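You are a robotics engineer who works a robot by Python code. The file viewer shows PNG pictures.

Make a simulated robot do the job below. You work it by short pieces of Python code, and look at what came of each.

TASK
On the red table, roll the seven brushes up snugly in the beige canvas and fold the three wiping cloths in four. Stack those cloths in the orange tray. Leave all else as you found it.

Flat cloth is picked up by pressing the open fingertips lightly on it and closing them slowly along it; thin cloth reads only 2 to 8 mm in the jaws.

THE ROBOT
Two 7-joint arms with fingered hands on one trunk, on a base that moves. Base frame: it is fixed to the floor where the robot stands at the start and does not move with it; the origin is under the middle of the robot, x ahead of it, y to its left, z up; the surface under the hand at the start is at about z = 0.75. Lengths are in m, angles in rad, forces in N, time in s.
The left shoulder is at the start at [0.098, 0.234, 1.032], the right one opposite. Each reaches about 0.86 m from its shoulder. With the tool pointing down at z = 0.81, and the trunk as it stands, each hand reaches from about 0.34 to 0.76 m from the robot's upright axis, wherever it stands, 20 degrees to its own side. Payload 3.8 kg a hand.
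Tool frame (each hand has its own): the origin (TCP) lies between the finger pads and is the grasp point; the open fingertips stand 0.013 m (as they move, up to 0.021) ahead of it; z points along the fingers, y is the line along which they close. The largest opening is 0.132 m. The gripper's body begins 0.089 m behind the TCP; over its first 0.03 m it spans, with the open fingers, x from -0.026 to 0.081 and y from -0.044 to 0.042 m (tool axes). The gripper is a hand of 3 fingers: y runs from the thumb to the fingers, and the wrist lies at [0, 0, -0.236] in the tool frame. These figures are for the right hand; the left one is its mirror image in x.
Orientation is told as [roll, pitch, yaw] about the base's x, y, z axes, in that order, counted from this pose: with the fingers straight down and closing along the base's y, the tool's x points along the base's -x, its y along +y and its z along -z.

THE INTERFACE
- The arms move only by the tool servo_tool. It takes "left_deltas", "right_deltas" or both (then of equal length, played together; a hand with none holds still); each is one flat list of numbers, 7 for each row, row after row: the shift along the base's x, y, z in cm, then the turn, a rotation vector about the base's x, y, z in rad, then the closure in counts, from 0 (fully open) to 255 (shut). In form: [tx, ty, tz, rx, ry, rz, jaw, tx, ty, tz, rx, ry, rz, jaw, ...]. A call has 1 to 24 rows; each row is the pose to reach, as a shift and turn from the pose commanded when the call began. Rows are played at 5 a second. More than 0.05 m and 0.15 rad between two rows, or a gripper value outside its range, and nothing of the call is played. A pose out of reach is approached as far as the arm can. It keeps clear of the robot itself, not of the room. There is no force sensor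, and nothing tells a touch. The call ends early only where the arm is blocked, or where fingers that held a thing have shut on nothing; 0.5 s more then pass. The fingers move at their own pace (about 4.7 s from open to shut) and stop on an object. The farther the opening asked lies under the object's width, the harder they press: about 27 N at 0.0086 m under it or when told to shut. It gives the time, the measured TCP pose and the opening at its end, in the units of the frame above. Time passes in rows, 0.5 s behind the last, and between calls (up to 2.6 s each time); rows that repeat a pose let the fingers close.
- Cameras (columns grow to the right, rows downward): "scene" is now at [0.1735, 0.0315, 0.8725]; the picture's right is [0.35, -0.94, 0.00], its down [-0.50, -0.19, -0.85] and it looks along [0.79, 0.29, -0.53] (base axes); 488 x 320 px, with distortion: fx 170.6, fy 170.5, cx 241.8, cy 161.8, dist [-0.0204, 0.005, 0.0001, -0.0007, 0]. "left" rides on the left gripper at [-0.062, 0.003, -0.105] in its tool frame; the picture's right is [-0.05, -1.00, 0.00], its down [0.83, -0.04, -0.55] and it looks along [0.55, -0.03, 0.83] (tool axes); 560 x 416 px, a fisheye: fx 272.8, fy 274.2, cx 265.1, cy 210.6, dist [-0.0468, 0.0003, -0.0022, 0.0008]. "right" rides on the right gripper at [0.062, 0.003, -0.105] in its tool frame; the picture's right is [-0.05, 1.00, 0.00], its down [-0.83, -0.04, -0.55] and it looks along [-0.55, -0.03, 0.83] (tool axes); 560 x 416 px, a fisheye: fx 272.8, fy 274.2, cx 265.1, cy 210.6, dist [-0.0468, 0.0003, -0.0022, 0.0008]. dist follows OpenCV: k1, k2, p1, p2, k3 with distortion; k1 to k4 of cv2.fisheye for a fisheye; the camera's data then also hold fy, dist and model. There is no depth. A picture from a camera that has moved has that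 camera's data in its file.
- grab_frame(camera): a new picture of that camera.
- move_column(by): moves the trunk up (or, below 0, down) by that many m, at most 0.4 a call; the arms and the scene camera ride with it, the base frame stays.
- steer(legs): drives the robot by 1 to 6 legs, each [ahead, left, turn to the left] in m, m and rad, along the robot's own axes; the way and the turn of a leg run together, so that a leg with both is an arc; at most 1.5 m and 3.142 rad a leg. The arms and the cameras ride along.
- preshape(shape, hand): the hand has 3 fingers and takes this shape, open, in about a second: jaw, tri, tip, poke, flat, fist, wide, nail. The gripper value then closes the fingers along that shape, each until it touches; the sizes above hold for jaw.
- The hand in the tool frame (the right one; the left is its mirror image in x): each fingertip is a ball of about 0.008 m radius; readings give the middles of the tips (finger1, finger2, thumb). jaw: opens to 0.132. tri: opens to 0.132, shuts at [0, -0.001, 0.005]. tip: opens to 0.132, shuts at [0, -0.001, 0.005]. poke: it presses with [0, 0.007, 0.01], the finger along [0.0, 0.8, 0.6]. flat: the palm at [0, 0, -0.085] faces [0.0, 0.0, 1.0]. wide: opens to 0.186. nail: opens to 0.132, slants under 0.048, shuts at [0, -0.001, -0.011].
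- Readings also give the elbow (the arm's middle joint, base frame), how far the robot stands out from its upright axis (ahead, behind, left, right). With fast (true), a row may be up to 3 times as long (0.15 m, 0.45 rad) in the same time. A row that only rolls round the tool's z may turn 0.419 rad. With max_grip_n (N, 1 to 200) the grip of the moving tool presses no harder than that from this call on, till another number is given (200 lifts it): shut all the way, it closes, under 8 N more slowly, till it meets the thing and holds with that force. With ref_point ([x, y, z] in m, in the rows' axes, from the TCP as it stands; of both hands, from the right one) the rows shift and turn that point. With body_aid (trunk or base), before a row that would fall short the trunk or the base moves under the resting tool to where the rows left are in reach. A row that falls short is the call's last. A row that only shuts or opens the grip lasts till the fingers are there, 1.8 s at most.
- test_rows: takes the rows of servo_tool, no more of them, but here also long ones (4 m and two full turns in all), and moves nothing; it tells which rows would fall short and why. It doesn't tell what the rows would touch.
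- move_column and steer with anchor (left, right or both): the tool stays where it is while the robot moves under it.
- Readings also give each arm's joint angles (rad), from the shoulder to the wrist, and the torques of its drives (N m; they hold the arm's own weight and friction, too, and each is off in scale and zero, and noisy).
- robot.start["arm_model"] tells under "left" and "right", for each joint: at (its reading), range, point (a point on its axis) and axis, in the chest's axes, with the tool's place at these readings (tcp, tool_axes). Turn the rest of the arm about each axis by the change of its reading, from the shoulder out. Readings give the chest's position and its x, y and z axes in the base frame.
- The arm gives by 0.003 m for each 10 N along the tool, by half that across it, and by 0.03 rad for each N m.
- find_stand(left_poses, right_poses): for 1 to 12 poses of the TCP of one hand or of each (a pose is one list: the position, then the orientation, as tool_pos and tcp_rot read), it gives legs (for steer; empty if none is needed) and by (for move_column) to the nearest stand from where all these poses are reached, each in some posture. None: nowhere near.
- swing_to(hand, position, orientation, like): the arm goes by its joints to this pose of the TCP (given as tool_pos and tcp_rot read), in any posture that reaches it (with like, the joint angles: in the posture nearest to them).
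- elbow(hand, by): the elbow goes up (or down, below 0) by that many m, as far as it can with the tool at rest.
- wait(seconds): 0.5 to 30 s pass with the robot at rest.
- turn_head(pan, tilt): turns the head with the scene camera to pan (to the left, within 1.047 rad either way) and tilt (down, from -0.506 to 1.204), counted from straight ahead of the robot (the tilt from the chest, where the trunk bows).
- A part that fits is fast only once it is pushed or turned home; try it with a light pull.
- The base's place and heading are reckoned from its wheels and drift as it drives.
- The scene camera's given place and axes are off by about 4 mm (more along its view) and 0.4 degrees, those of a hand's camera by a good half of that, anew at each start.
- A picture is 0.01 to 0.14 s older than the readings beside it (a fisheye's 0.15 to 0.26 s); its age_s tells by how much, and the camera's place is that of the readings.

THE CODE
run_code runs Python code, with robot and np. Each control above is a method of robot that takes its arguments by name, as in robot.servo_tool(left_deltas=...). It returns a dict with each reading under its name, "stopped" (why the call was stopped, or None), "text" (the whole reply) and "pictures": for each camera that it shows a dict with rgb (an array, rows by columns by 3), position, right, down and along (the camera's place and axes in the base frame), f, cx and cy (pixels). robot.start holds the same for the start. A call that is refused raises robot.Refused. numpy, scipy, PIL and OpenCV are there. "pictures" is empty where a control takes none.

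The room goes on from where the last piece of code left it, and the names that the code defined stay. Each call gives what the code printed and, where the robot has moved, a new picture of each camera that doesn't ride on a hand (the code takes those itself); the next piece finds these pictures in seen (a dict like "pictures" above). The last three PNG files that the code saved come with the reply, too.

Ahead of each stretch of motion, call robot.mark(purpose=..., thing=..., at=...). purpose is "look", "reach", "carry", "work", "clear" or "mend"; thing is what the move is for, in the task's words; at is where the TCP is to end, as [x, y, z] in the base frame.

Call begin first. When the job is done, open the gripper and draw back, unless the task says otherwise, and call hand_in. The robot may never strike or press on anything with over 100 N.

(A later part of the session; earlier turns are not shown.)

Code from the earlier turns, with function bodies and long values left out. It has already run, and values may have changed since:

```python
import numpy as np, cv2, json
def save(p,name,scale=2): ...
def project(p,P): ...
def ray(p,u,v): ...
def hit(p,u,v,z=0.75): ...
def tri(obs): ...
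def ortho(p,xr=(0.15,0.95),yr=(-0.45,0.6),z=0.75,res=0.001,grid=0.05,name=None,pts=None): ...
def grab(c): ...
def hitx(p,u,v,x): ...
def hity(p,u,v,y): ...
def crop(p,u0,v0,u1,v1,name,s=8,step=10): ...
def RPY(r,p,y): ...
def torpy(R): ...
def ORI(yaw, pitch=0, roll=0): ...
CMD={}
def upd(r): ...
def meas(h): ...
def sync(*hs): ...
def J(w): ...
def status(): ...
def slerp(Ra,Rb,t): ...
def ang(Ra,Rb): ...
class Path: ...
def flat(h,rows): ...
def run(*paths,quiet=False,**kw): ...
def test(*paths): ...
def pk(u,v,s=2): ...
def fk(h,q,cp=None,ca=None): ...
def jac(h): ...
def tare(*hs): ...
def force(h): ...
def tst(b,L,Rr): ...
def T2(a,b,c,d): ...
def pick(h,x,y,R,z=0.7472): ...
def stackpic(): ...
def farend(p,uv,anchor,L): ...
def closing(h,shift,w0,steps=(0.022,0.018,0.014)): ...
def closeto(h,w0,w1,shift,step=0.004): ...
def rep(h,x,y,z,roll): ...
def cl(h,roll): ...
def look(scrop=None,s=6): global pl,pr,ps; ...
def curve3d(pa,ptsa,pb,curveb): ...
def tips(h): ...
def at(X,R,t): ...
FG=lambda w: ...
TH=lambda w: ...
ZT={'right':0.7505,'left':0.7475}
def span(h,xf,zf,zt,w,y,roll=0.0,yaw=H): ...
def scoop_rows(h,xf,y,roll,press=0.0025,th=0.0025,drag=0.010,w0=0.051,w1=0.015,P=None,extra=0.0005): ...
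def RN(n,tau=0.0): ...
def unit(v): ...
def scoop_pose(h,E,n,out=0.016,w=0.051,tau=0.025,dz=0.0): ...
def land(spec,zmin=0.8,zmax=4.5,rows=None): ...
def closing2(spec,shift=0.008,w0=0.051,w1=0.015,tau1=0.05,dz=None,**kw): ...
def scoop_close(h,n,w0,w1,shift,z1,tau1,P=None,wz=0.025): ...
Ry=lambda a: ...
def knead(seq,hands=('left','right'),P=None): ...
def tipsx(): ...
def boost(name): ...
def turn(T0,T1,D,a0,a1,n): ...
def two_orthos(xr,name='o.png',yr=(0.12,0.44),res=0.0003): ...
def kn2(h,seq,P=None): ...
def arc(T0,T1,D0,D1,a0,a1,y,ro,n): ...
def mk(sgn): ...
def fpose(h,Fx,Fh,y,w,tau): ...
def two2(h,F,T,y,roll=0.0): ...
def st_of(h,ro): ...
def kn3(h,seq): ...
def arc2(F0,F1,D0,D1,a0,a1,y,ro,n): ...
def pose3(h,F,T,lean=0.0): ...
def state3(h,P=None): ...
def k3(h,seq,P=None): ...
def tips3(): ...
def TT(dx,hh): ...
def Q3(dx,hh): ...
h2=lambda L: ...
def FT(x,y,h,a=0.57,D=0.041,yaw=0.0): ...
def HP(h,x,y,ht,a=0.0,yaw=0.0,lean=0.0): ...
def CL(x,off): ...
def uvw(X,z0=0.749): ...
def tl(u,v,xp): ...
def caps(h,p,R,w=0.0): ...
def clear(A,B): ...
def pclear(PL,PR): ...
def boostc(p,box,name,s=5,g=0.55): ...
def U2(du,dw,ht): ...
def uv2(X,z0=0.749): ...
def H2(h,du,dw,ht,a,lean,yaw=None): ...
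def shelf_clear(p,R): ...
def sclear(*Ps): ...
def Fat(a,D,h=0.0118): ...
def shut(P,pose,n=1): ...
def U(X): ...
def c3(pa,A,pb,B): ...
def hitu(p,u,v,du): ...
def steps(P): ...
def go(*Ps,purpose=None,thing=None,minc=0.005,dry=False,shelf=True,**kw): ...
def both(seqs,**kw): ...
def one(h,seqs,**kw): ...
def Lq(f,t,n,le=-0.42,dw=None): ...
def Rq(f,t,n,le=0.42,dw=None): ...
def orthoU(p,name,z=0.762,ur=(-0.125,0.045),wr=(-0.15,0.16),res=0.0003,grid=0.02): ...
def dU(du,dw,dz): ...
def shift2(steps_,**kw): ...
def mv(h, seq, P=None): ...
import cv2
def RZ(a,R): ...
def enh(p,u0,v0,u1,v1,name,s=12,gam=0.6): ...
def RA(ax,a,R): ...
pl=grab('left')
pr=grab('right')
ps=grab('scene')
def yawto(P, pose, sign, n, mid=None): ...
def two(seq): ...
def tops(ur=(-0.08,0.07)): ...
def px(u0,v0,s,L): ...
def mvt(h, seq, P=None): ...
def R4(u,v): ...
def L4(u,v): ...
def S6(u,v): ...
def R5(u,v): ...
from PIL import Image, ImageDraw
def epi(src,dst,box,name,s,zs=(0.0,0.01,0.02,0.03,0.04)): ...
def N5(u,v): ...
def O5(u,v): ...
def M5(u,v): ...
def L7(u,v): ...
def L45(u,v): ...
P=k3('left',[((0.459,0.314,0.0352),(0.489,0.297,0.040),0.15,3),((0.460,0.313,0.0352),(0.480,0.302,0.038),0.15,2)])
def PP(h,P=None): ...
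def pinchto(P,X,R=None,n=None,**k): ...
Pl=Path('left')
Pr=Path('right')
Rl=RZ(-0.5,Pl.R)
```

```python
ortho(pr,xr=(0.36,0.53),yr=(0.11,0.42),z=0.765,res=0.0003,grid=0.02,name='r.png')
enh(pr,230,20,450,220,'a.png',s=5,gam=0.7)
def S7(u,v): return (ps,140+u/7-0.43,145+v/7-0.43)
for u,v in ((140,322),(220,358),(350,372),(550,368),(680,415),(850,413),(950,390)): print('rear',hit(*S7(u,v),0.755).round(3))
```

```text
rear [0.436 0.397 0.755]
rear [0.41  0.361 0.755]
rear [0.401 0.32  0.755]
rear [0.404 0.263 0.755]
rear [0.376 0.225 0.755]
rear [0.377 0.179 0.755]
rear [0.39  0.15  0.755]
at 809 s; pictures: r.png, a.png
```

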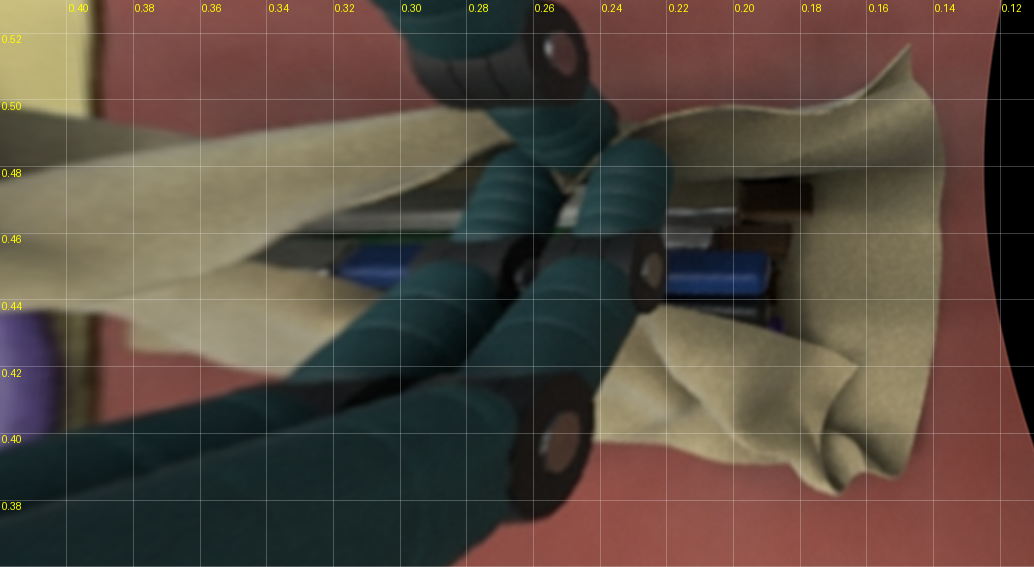

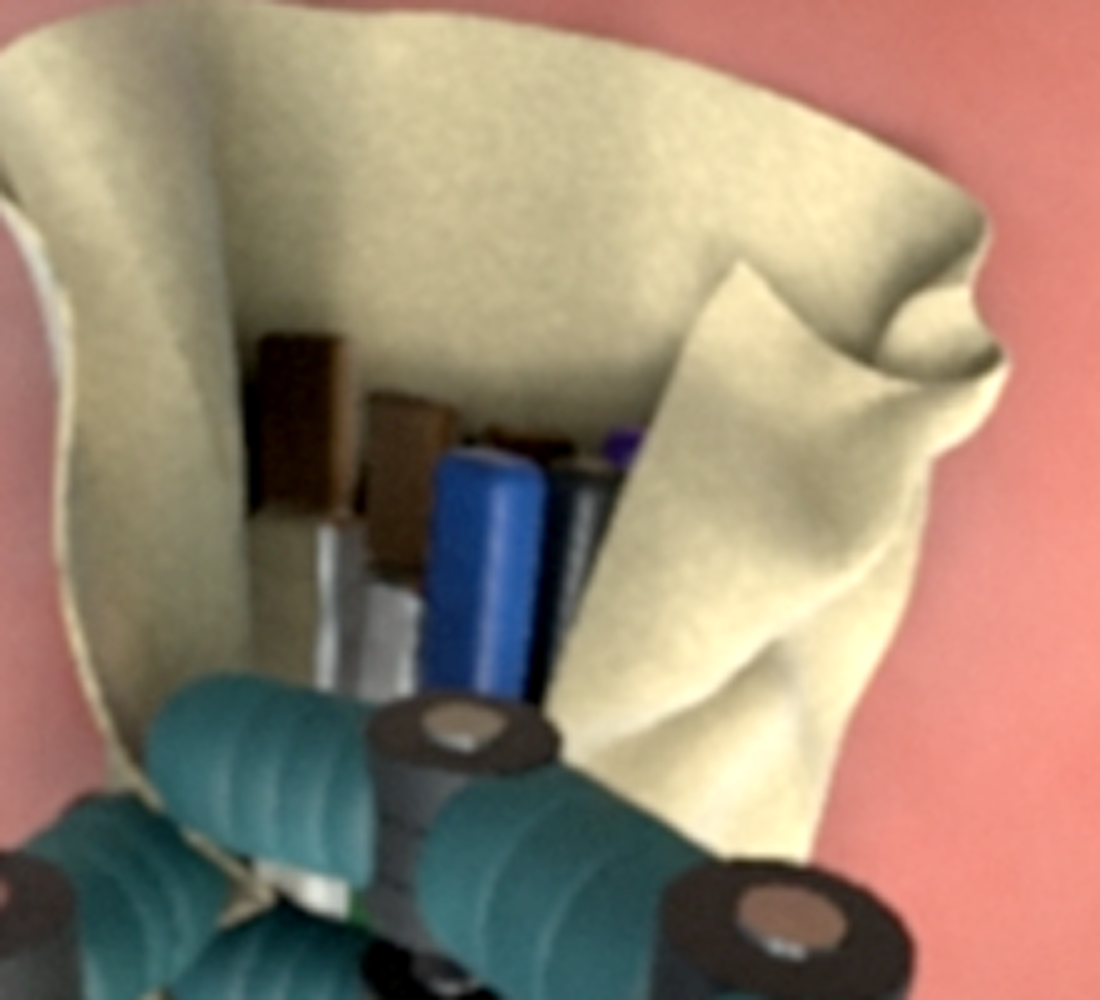

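```python
Pl=Path('left'); Pr=Path('right'); Rl0,Rr0=Pl.R.copy(),Pr.R.copy()
for X,t,n in (((0.470,0.219,0.072),0,3),((0.455,0.219,0.082),-0.03,3),((0.435,0.219,0.079),-0.08,3)): pinchto(Pr,X,RA([0,1,0],t,Rr0),n=n)
for X,t,n in (((0.470,0.356,0.074),0,3),((0.458,0.356,0.077),-0.03,3),((0.440,0.356,0.074),-0.08,3)): pinchto(Pl,X,RA([0,1,0],t,Rl0),n=n)
go(Pl,Pr,purpose='work',thing='beige canvas')
look((140,145,290,215),s=7)
```

```text
hands (0.0583, 9, 12) shelf 0.0426 steps [array([0.006, 0.017]), array([0.007, 0.017])] rows 9 reach True
left F [0.437  0.3613 0.075 ] dh -0.0021 T [0.4406 0.3543 0.0784] w 0.004 errz -0.2
right F [0.4277 0.2191 0.079 ] dh 0.0005 T [0.4378 0.2188 0.0823] w 0.0022 errz -0.2
at 812 s; pictures: scene, r.png, l.png, a.png
```

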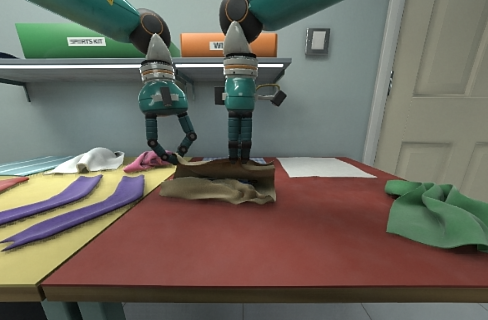

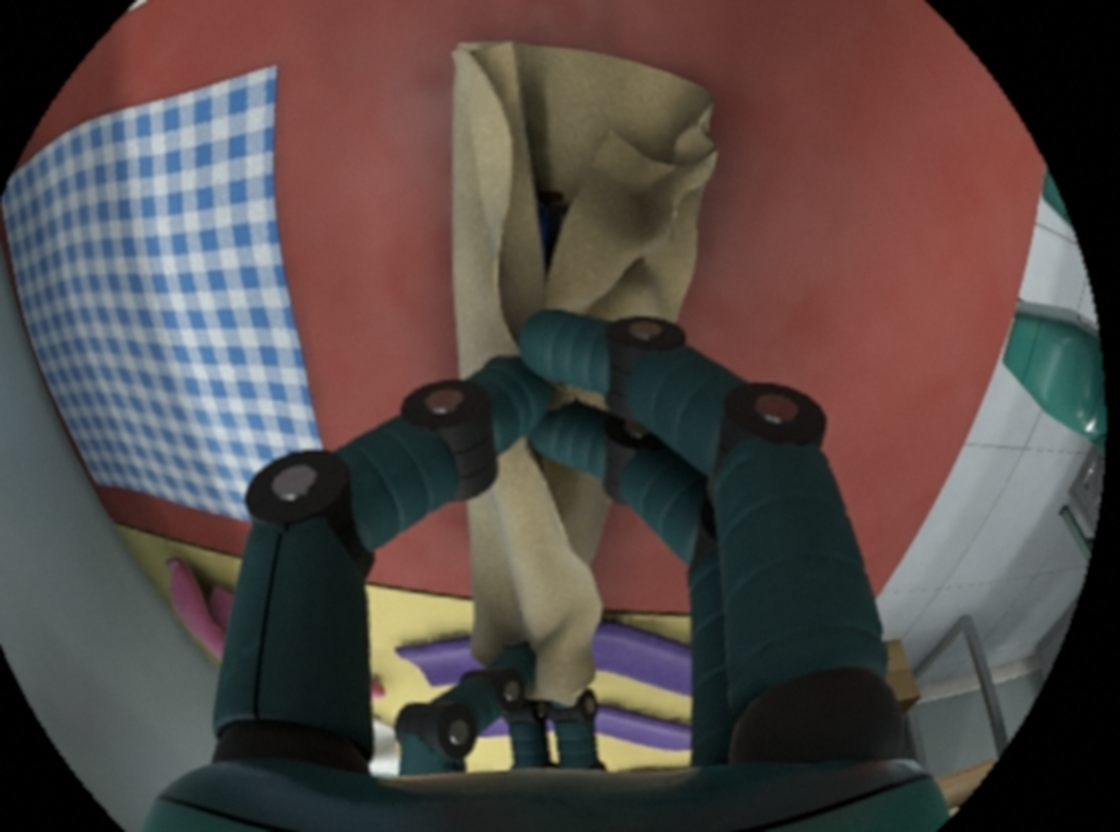

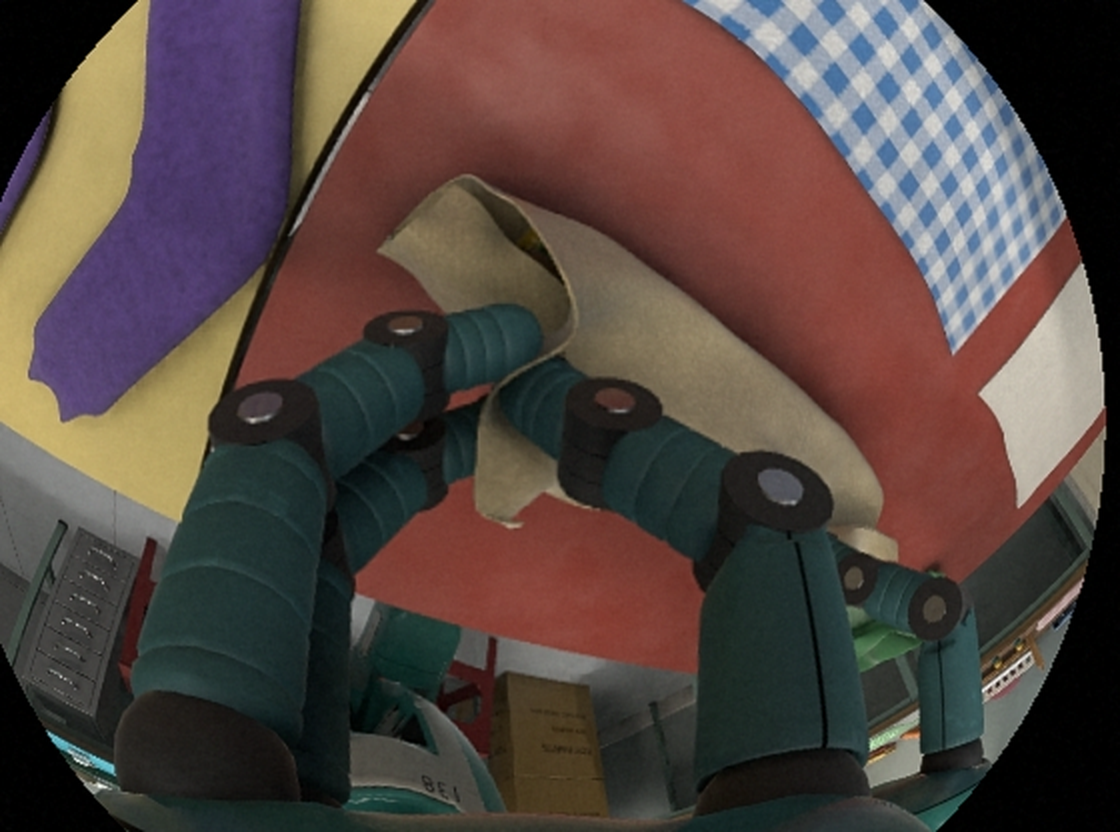

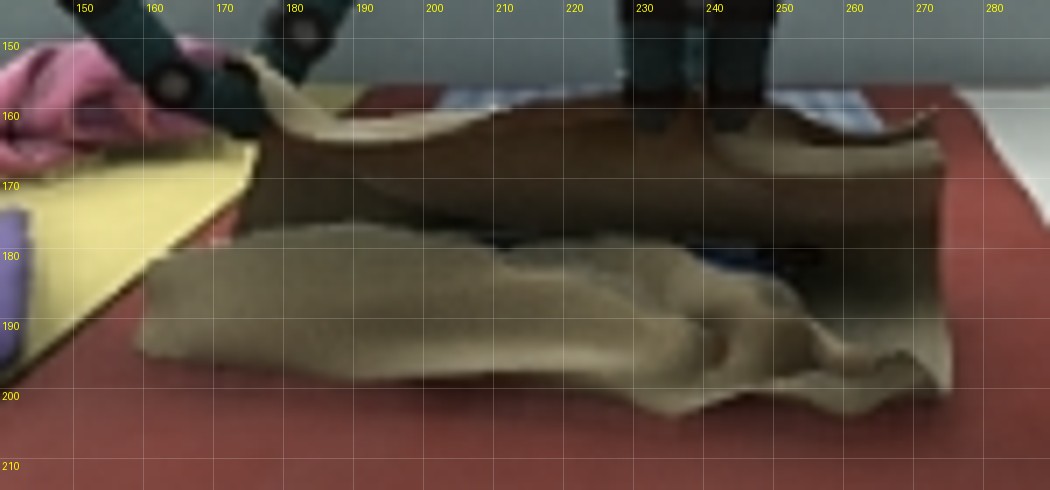

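```python
ortho(pr,xr=(0.36,0.50),yr=(0.11,0.42),z=0.765,res=0.0003,grid=0.02,name='r.png')
ortho(pl,xr=(0.36,0.50),yr=(0.11,0.42),z=0.765,res=0.0003,grid=0.02,name='l.png')
enh(pr,215,10,375,210,'a.png',s=5.5,gam=0.6)
```

```text
at 812 s; pictures: r.png, l.png, a.png
```

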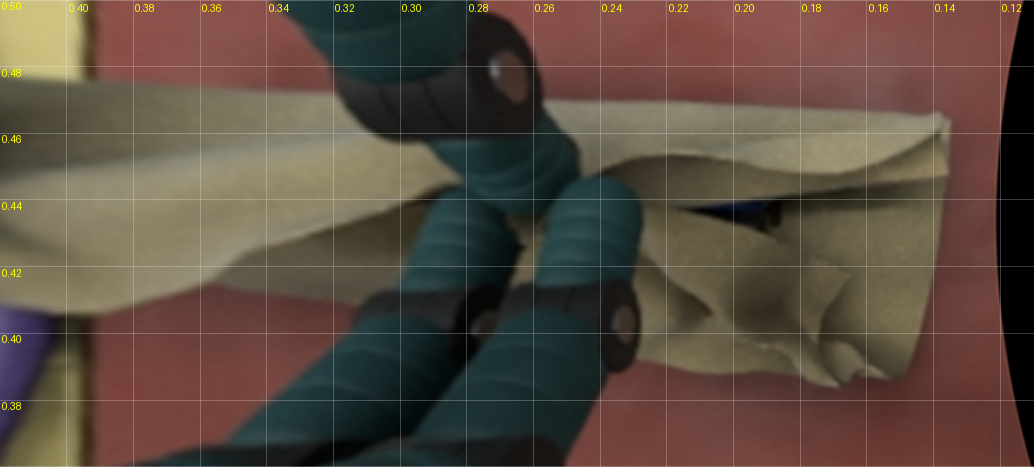

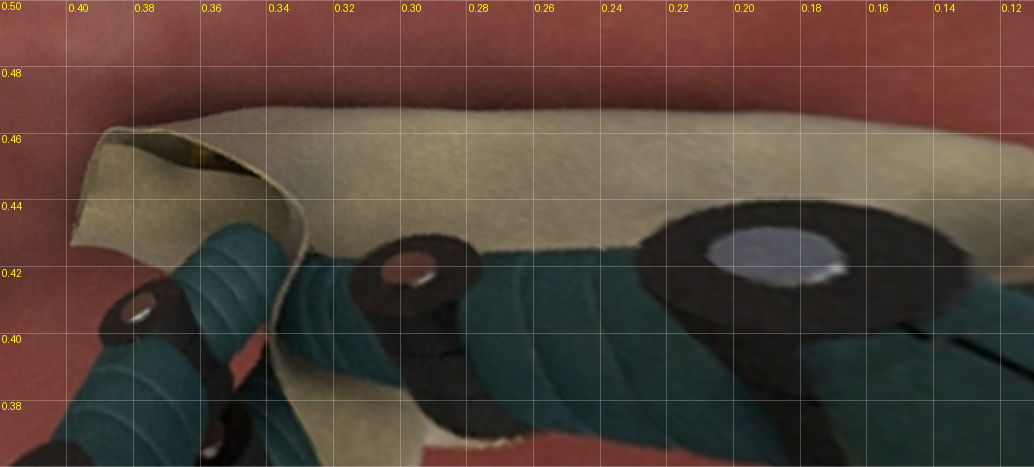

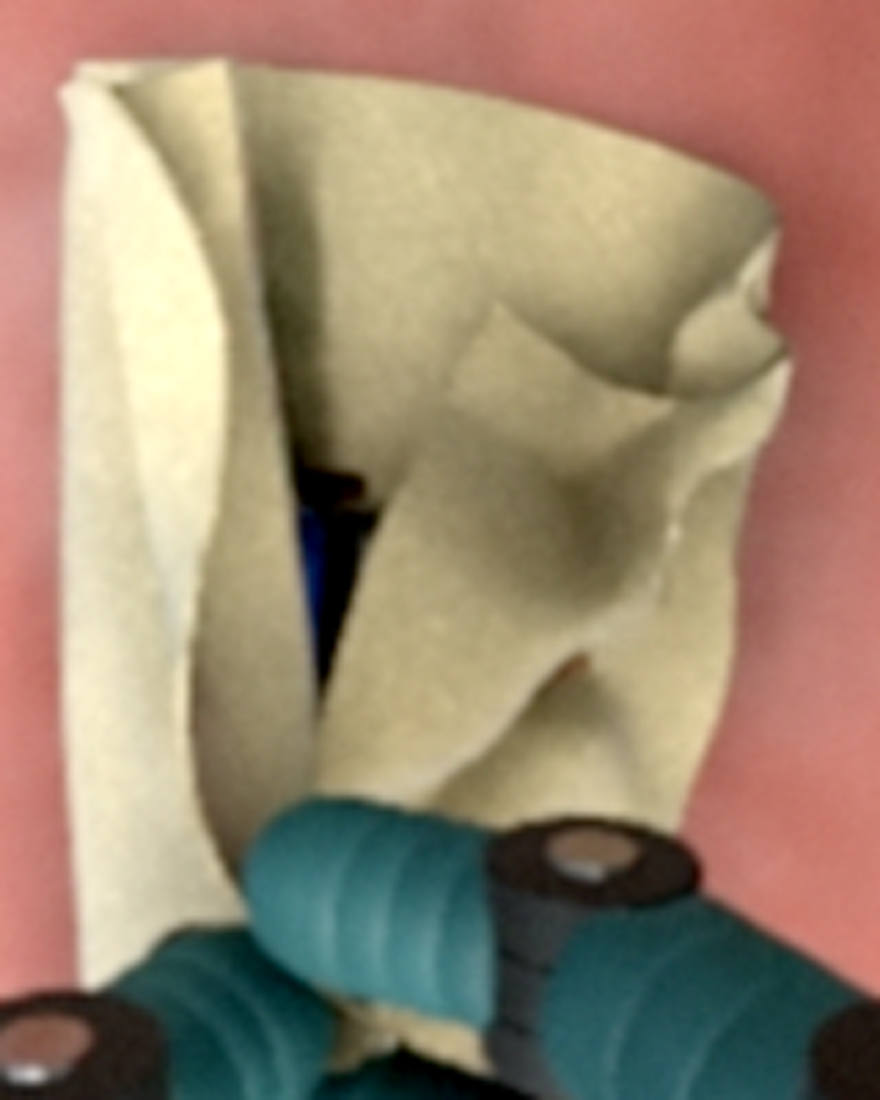

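```python
Pl=Path('left'); Pr=Path('right'); Rl0,Rr0=Pl.R.copy(),Pr.R.copy()
for X,t,n in (((0.426,0.219,0.094),0,3),((0.405,0.219,0.087),-0.06,3),((0.388,0.219,0.068),-0.14,3)): pinchto(Pr,X,RA([0,1,0],t,Rr0),n=n)
for X,t,n in (((0.432,0.357,0.081),0,3),((0.416,0.358,0.075),-0.06,3),((0.402,0.359,0.061),-0.14,3)): pinchto(Pl,X,RA([0,1,0],t,Rl0),n=n)
go(Pl,Pr,purpose='work',thing='beige canvas')
look((140,145,290,215),s=7)
```

```text
hands (0.0609, 9, 12) shelf 0.0997 steps [array([0.007, 0.027]), array([0.009, 0.027])] rows 9 reach True
left F [0.3998 0.3642 0.0619] dh 0.0009 T [0.403  0.3573 0.0657] w 0.0038 errz 0.1
right F [0.3814 0.219  0.0675] dh 0.0007 T [0.3908 0.2187 0.0722] w 0.002 errz 0.3
at 814 s; pictures: scene, r.png, l.png, a.png
```

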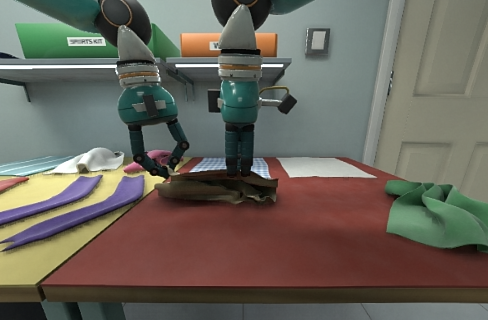

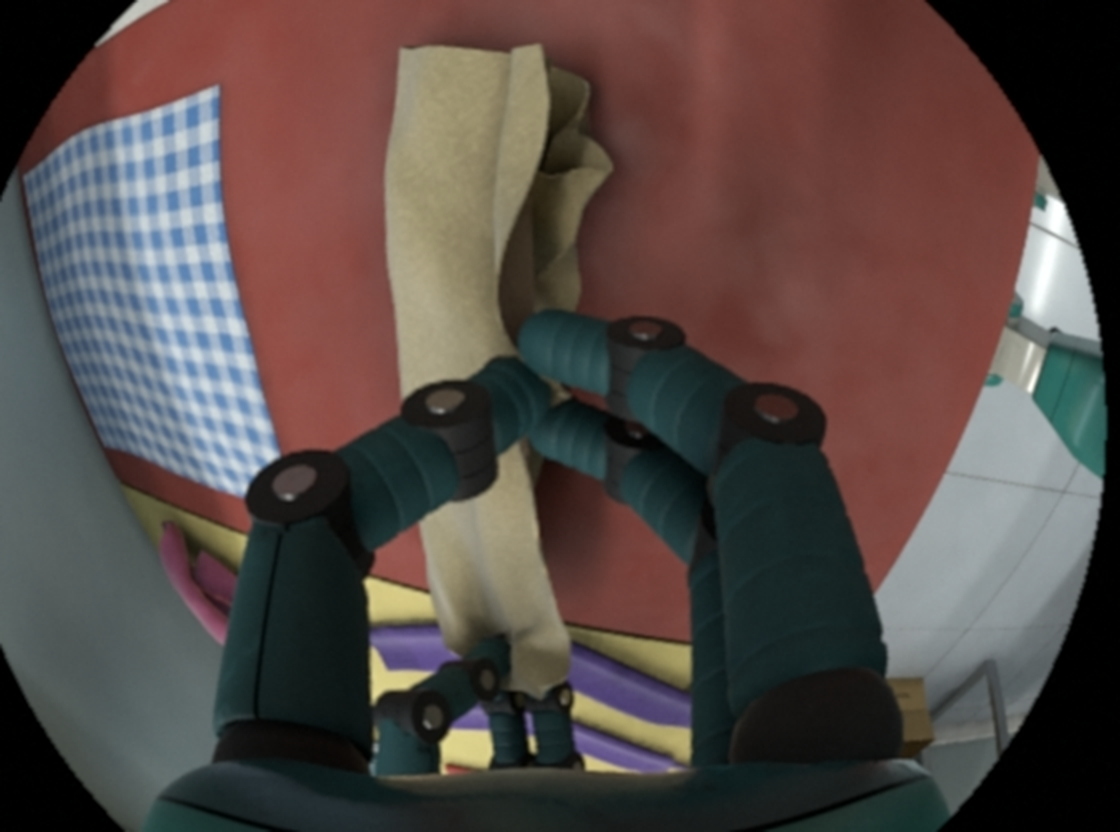

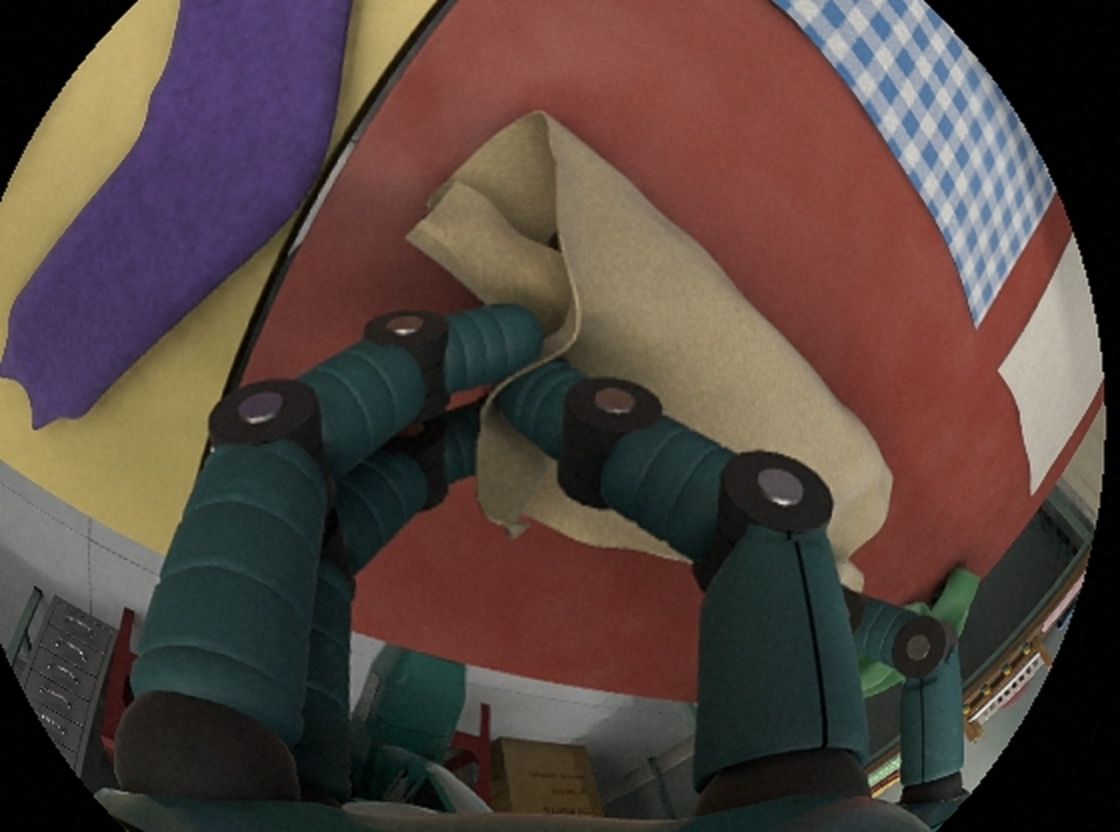

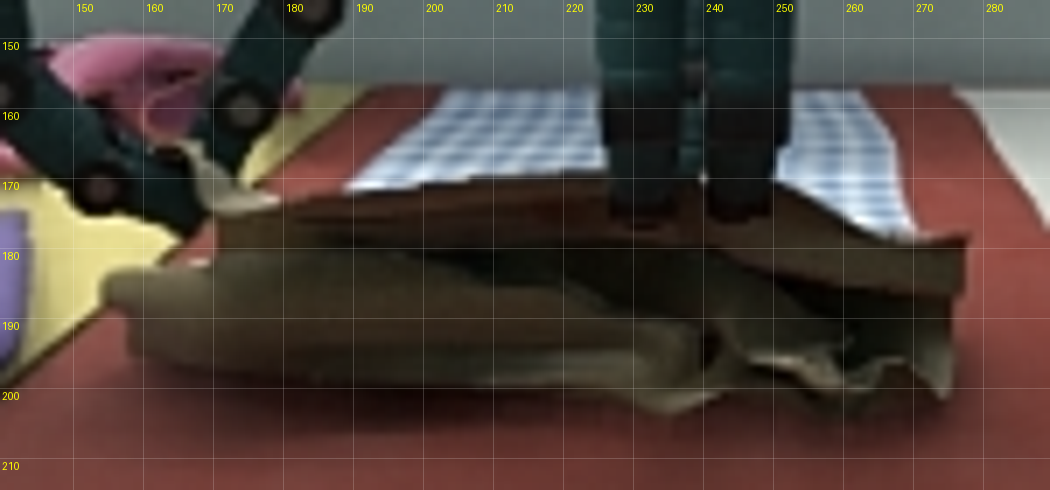

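```python
ortho(pr,xr=(0.35,0.49),yr=(0.11,0.42),z=0.765,res=0.0003,grid=0.02,name='r.png')
ortho(pl,xr=(0.35,0.49),yr=(0.11,0.42),z=0.765,res=0.0003,grid=0.02,name='l.png')
im=ps['rgb'][165:212,148:285].astype(float); im=np.clip((im/110)**0.8,0,1)*255
Image.fromarray(cv2.resize(im.astype(np.uint8),None,fx=8,fy=8,interpolation=cv2.INTER_CUBIC)).save('a.png')
```

```text
at 814 s; pictures: r.png, l.png, a.png
```

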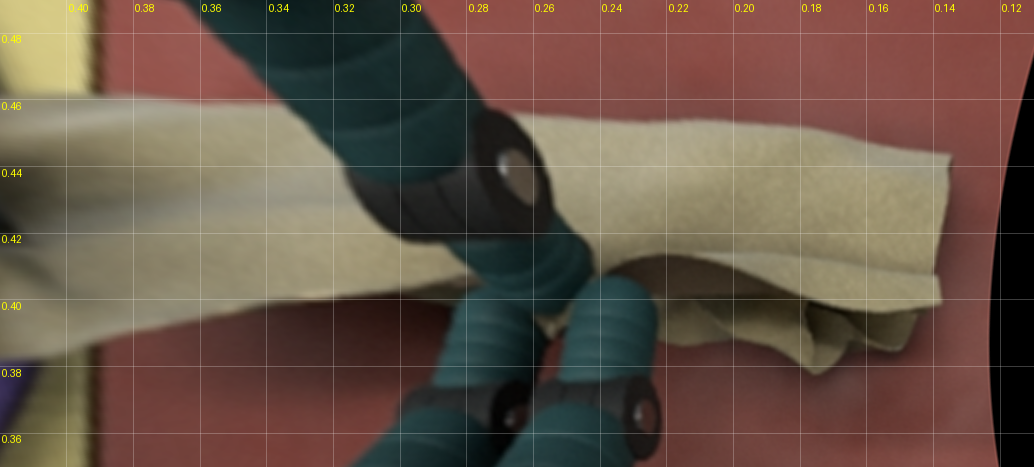

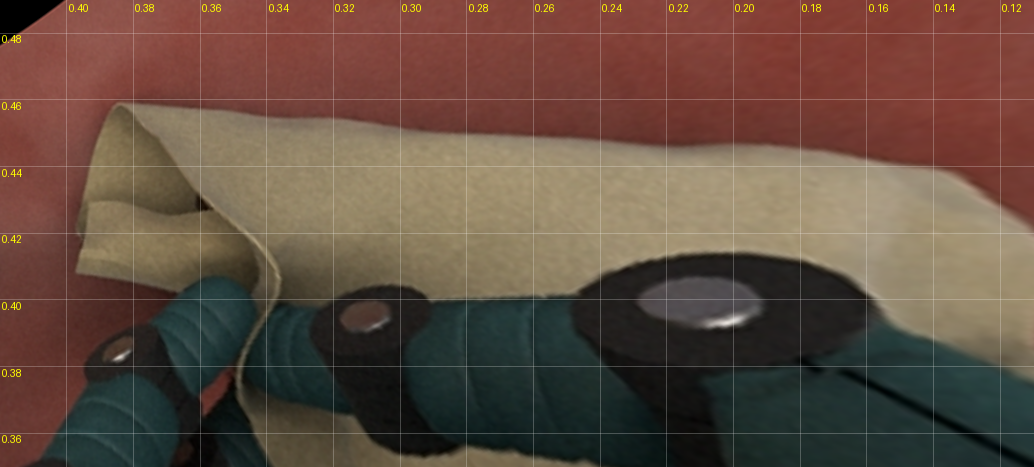

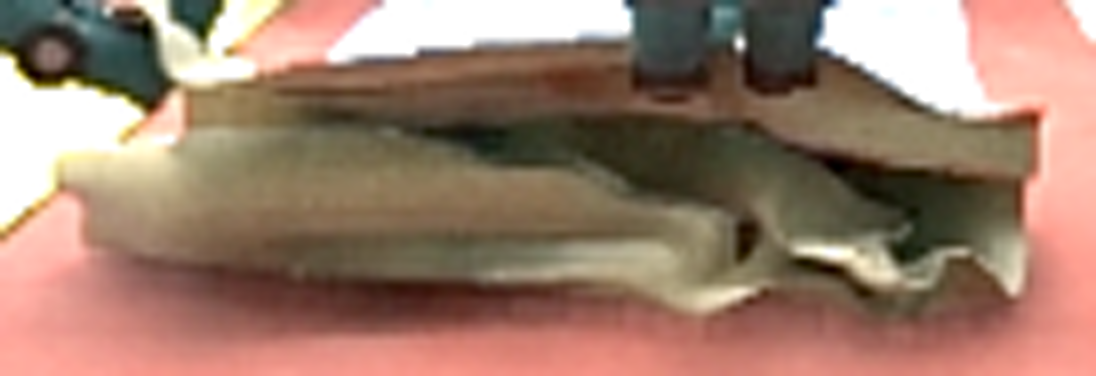

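```python
Pl=Path('left'); Pr=Path('right'); Rl0,Rr0=Pl.R.copy(),Pr.R.copy()
print(Rl0[:,2],Rr0[:,2])
for X,t,n in (((0.377,0.218,0.048),-0.12,3),((0.373,0.217,0.032),-0.24,3),((0.376,0.217,0.021),-0.3,2)): pinchto(Pr,X,RA([0,1,0],t,Rr0),n=n)
for X,t,n in (((0.393,0.360,0.047),-0.06,3),((0.388,0.361,0.034),-0.12,3),((0.389,0.361,0.025),-0.16,2)): pinchto(Pl,X,RA([0,1,0],t,Rl0),n=n)
go(Pl,Pr,purpose='work',thing='beige canvas')
look((130,150,290,220),s=7)
```

```text
[ 0.12090435 -0.12747908 -0.98444463] [ 0.26148658  0.02177562 -0.96496145]
hands (0.0659, 12, 12) shelf 0.1762 steps [array([0.006, 0.02 ]), array([0.008, 0.04 ])] rows 8 reach True
left F [0.3867 0.3653 0.0247] dh 0.0034 T [0.3889 0.359  0.0293] w 0.0038 errz -0.4
right F [0.3697 0.2172 0.0186] dh 0.0009 T [0.3773 0.2169 0.0259] w 0.0018 errz 0.4
at 816 s; pictures: scene, r.png, l.png, a.png
```

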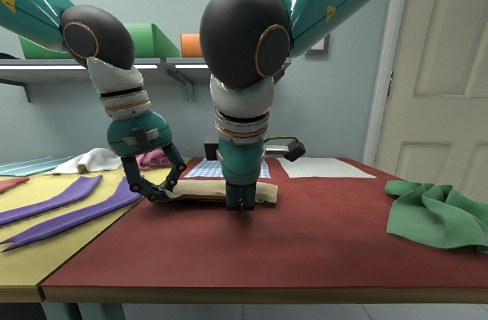

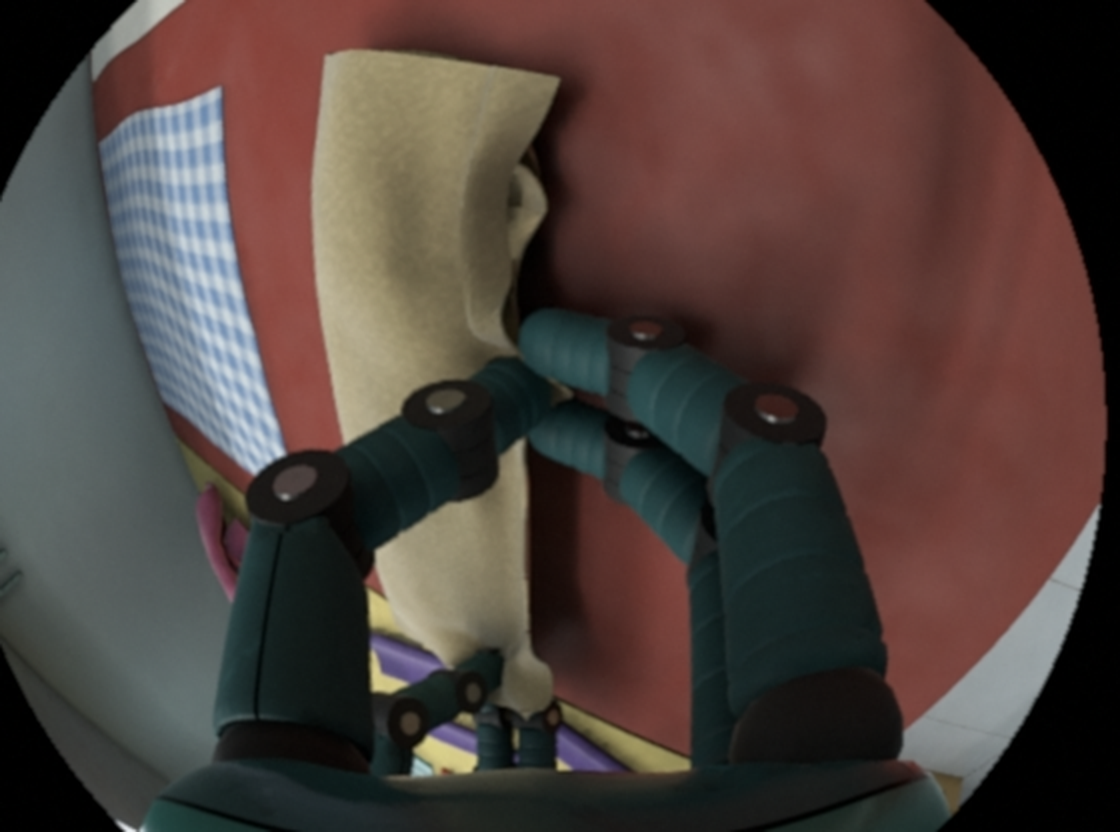

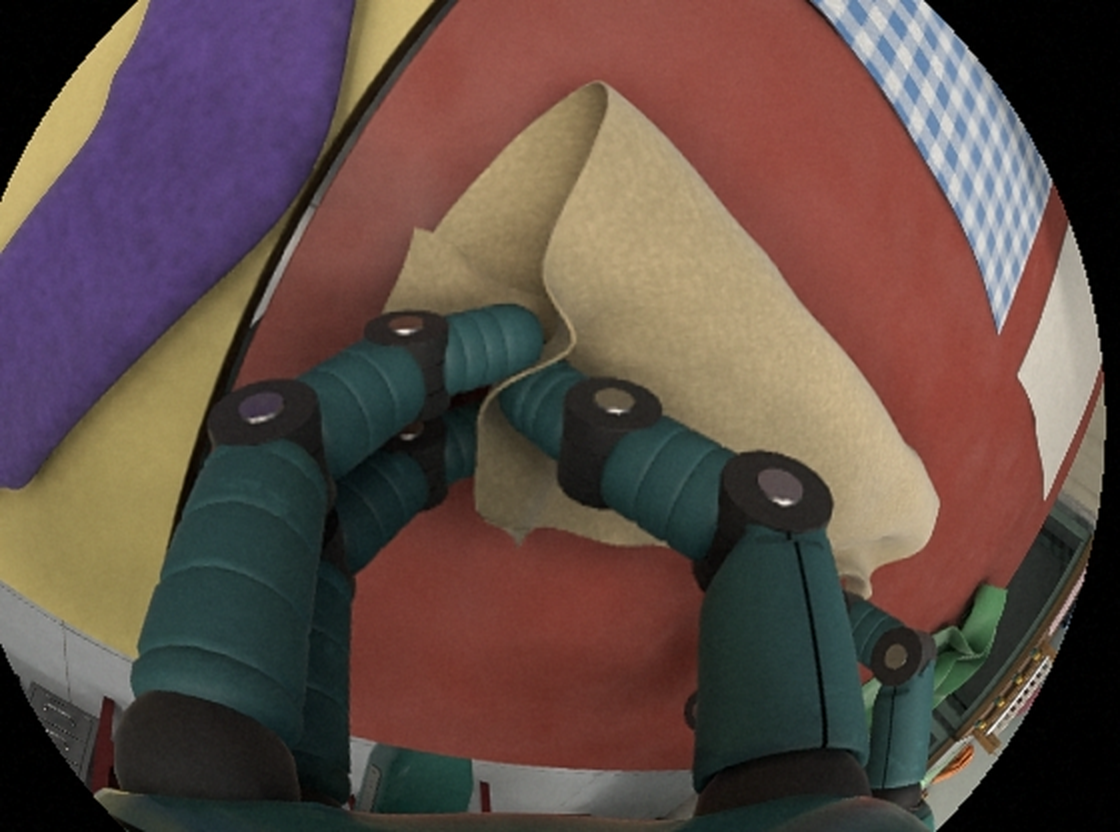

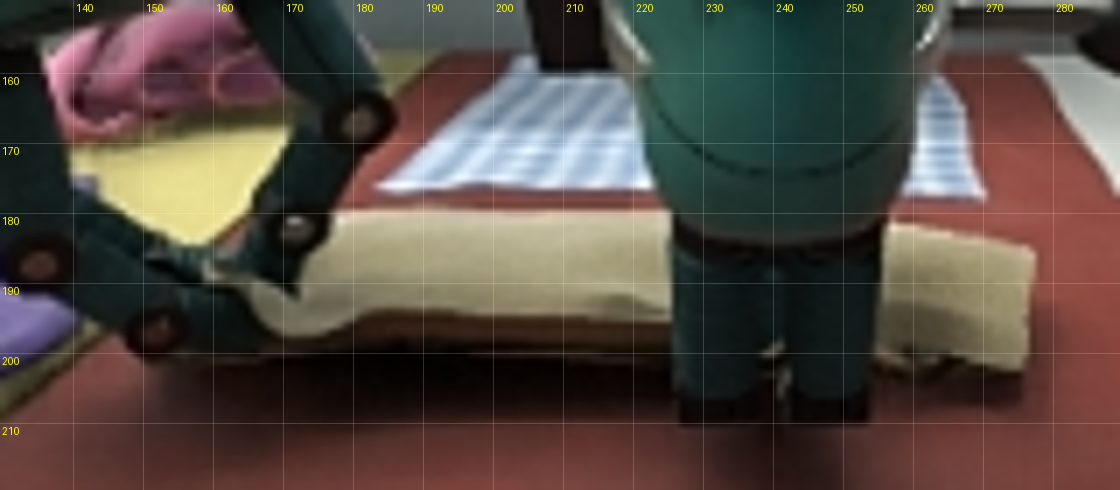

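```python
ortho(pr,xr=(0.34,0.48),yr=(0.11,0.42),z=0.765,res=0.0003,grid=0.02,name='r.png')
ortho(pl,xr=(0.34,0.48),yr=(0.11,0.42),z=0.765,res=0.0003,grid=0.02,name='l.png')
```

```text
at 816 s; pictures: r.png, l.png
```

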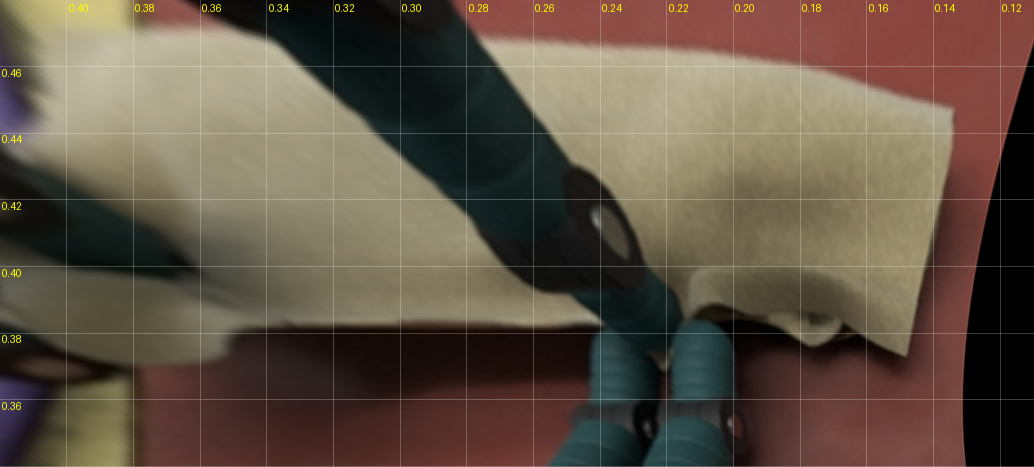

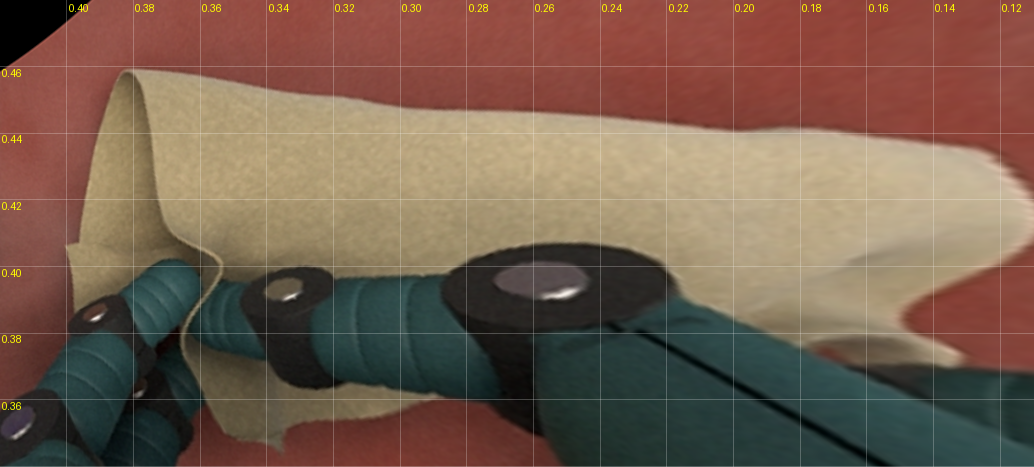

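```python
Pl=Path('left'); Pr=Path('right')
for P,dT,d2 in ((Pr,[0.002,0,0.004],[-0.012,0.0,0.022]),(Pl,[0.001,-0.001,0.004],[-0.010,0.004,0.03])):
    Ra=P.R.copy(); T=P.p+Ra@TH(0)+dT
    R1=RA([0,1,0],0.1,Ra) if P.h=='right' else Ra
    P.to(at(T,R1,TH(0.012)),R1,J(0.012),n=1).hold(1)
    P.to(at(T+[-0.002,0,0.004],R1,TH(0.022)),R1,J(0.022),n=2)
    P.to(at(T+d2,R1,TH(0.034)),R1,J(0.034),n=3)
    print(P.h,[state3(P.h,P).round(3)])
go(Pl,Pr,purpose='clear',thing='beige canvas')
look((130,150,290,220),s=7)
```

```text
right [array([0.328, 0.215, 0.028, 0.373, 0.217, 0.052, 0.001])]
left [array([ 0.36 ,  0.4  ,  0.047,  0.384,  0.357,  0.062, -0.188])]
hands (0.0733, 12, 12) shelf 0.224 steps [array([0.009, 0.   ]), array([0.007, 0.1  ])] rows 7 reach True
left F [0.3603 0.3999 0.0478] dh 0.0045 T [0.3834 0.3567 0.0619] w 0.034 errz -0.0
right F [0.328  0.2147 0.0282] dh -0.001 T [0.3733 0.2173 0.0522] w 0.0335 errz -0.1
at 818 s; pictures: scene, r.png, l.png, a.png
```

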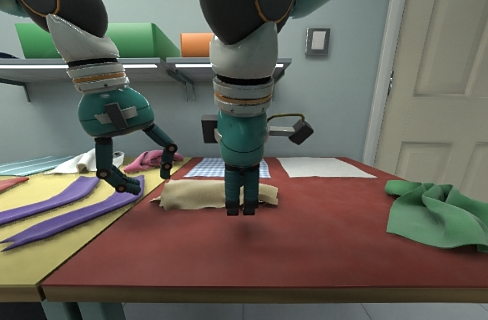

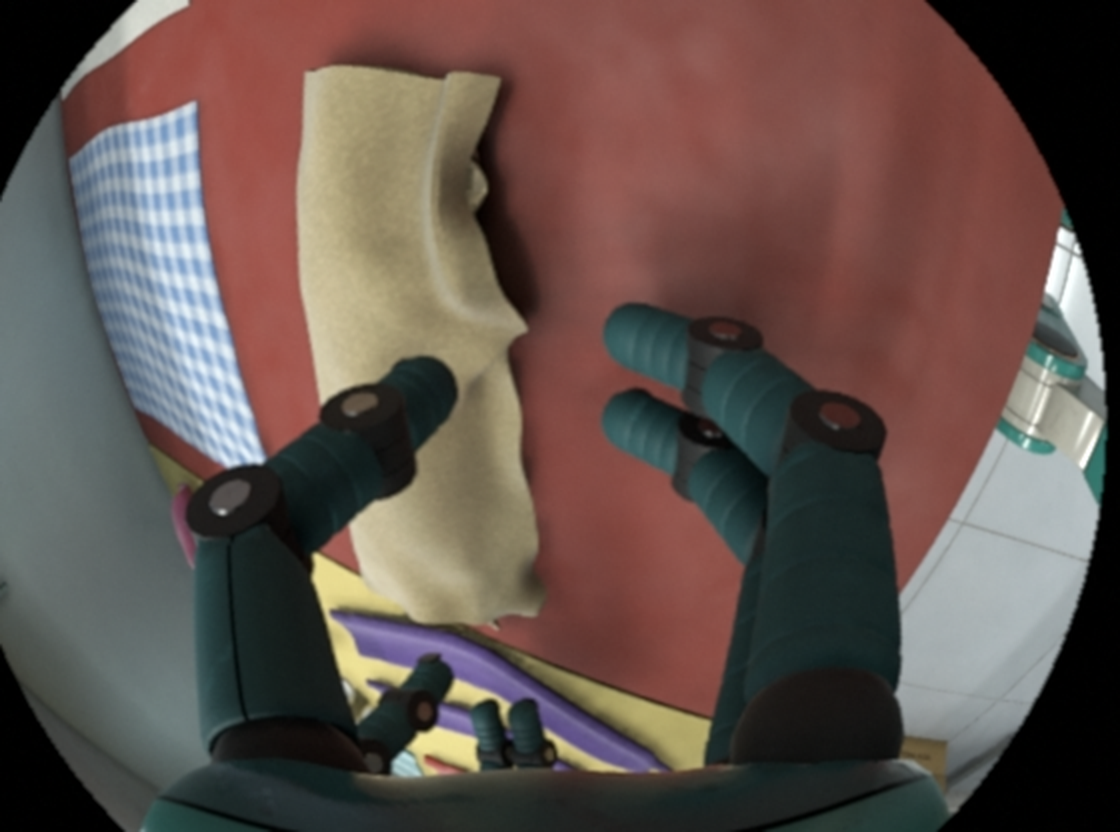

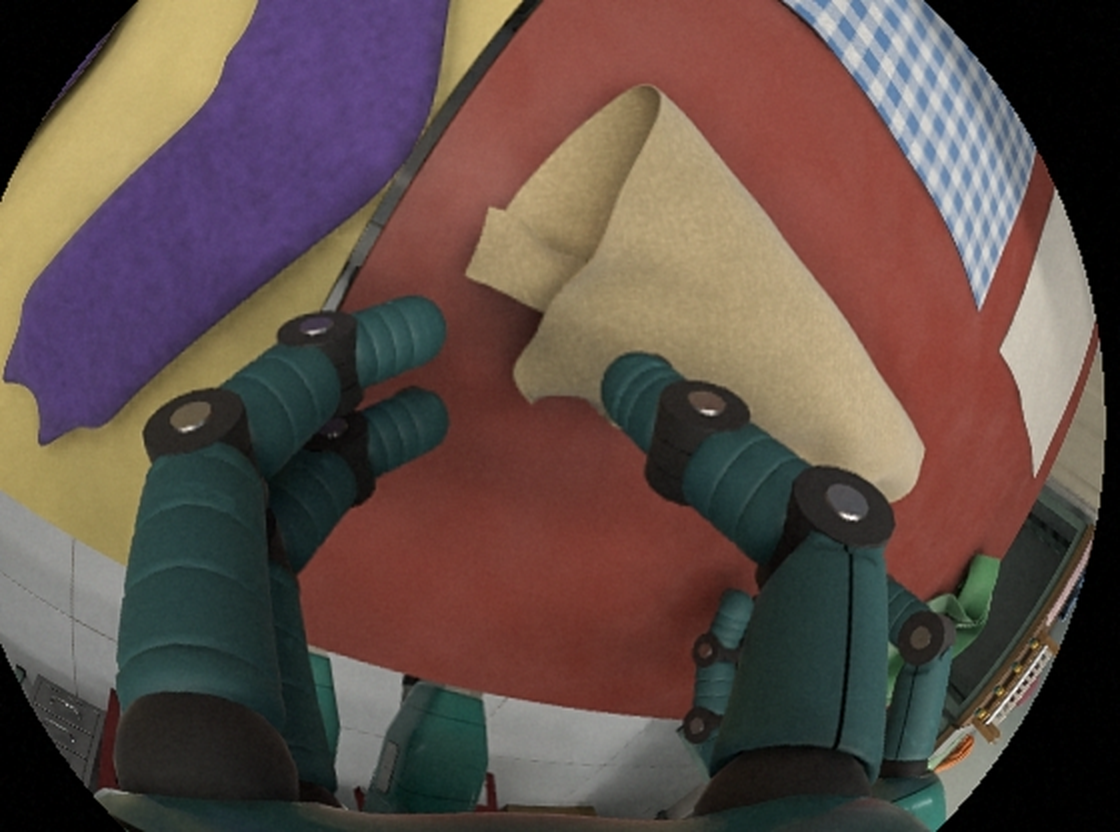

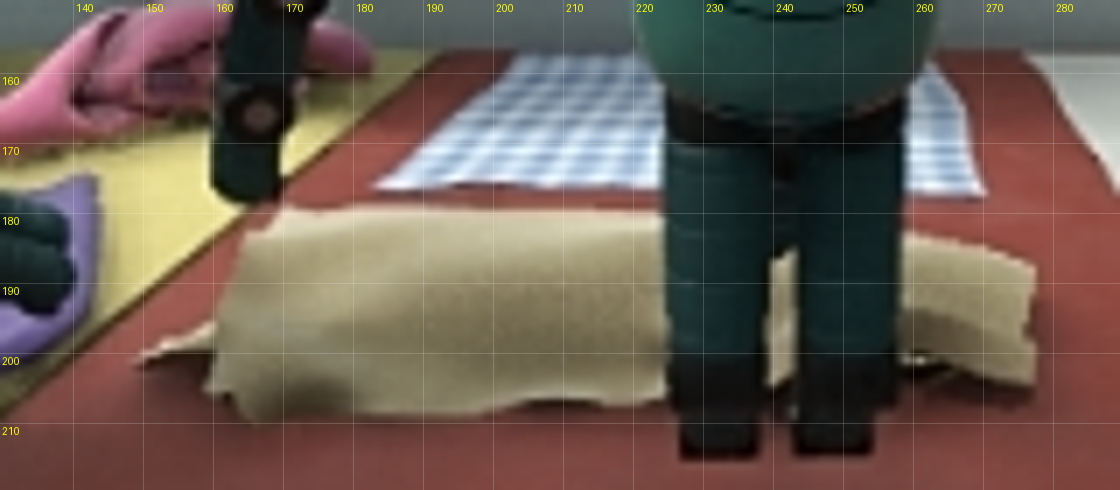

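```python
ortho(pr,xr=(0.33,0.48),yr=(0.11,0.42),z=0.757,res=0.0003,grid=0.02,name='r.png')
ortho(pl,xr=(0.33,0.48),yr=(0.11,0.42),z=0.757,res=0.0003,grid=0.02,name='l.png')
enh(pl,220,30,360,220,'a.png',s=6,gam=0.8)
print(pl['position'],pr['position'])
```

```text
[0.3918 0.4276 0.916 ] [0.3019 0.1502 0.8874]
at 818 s; pictures: r.png, l.png, a.png
```

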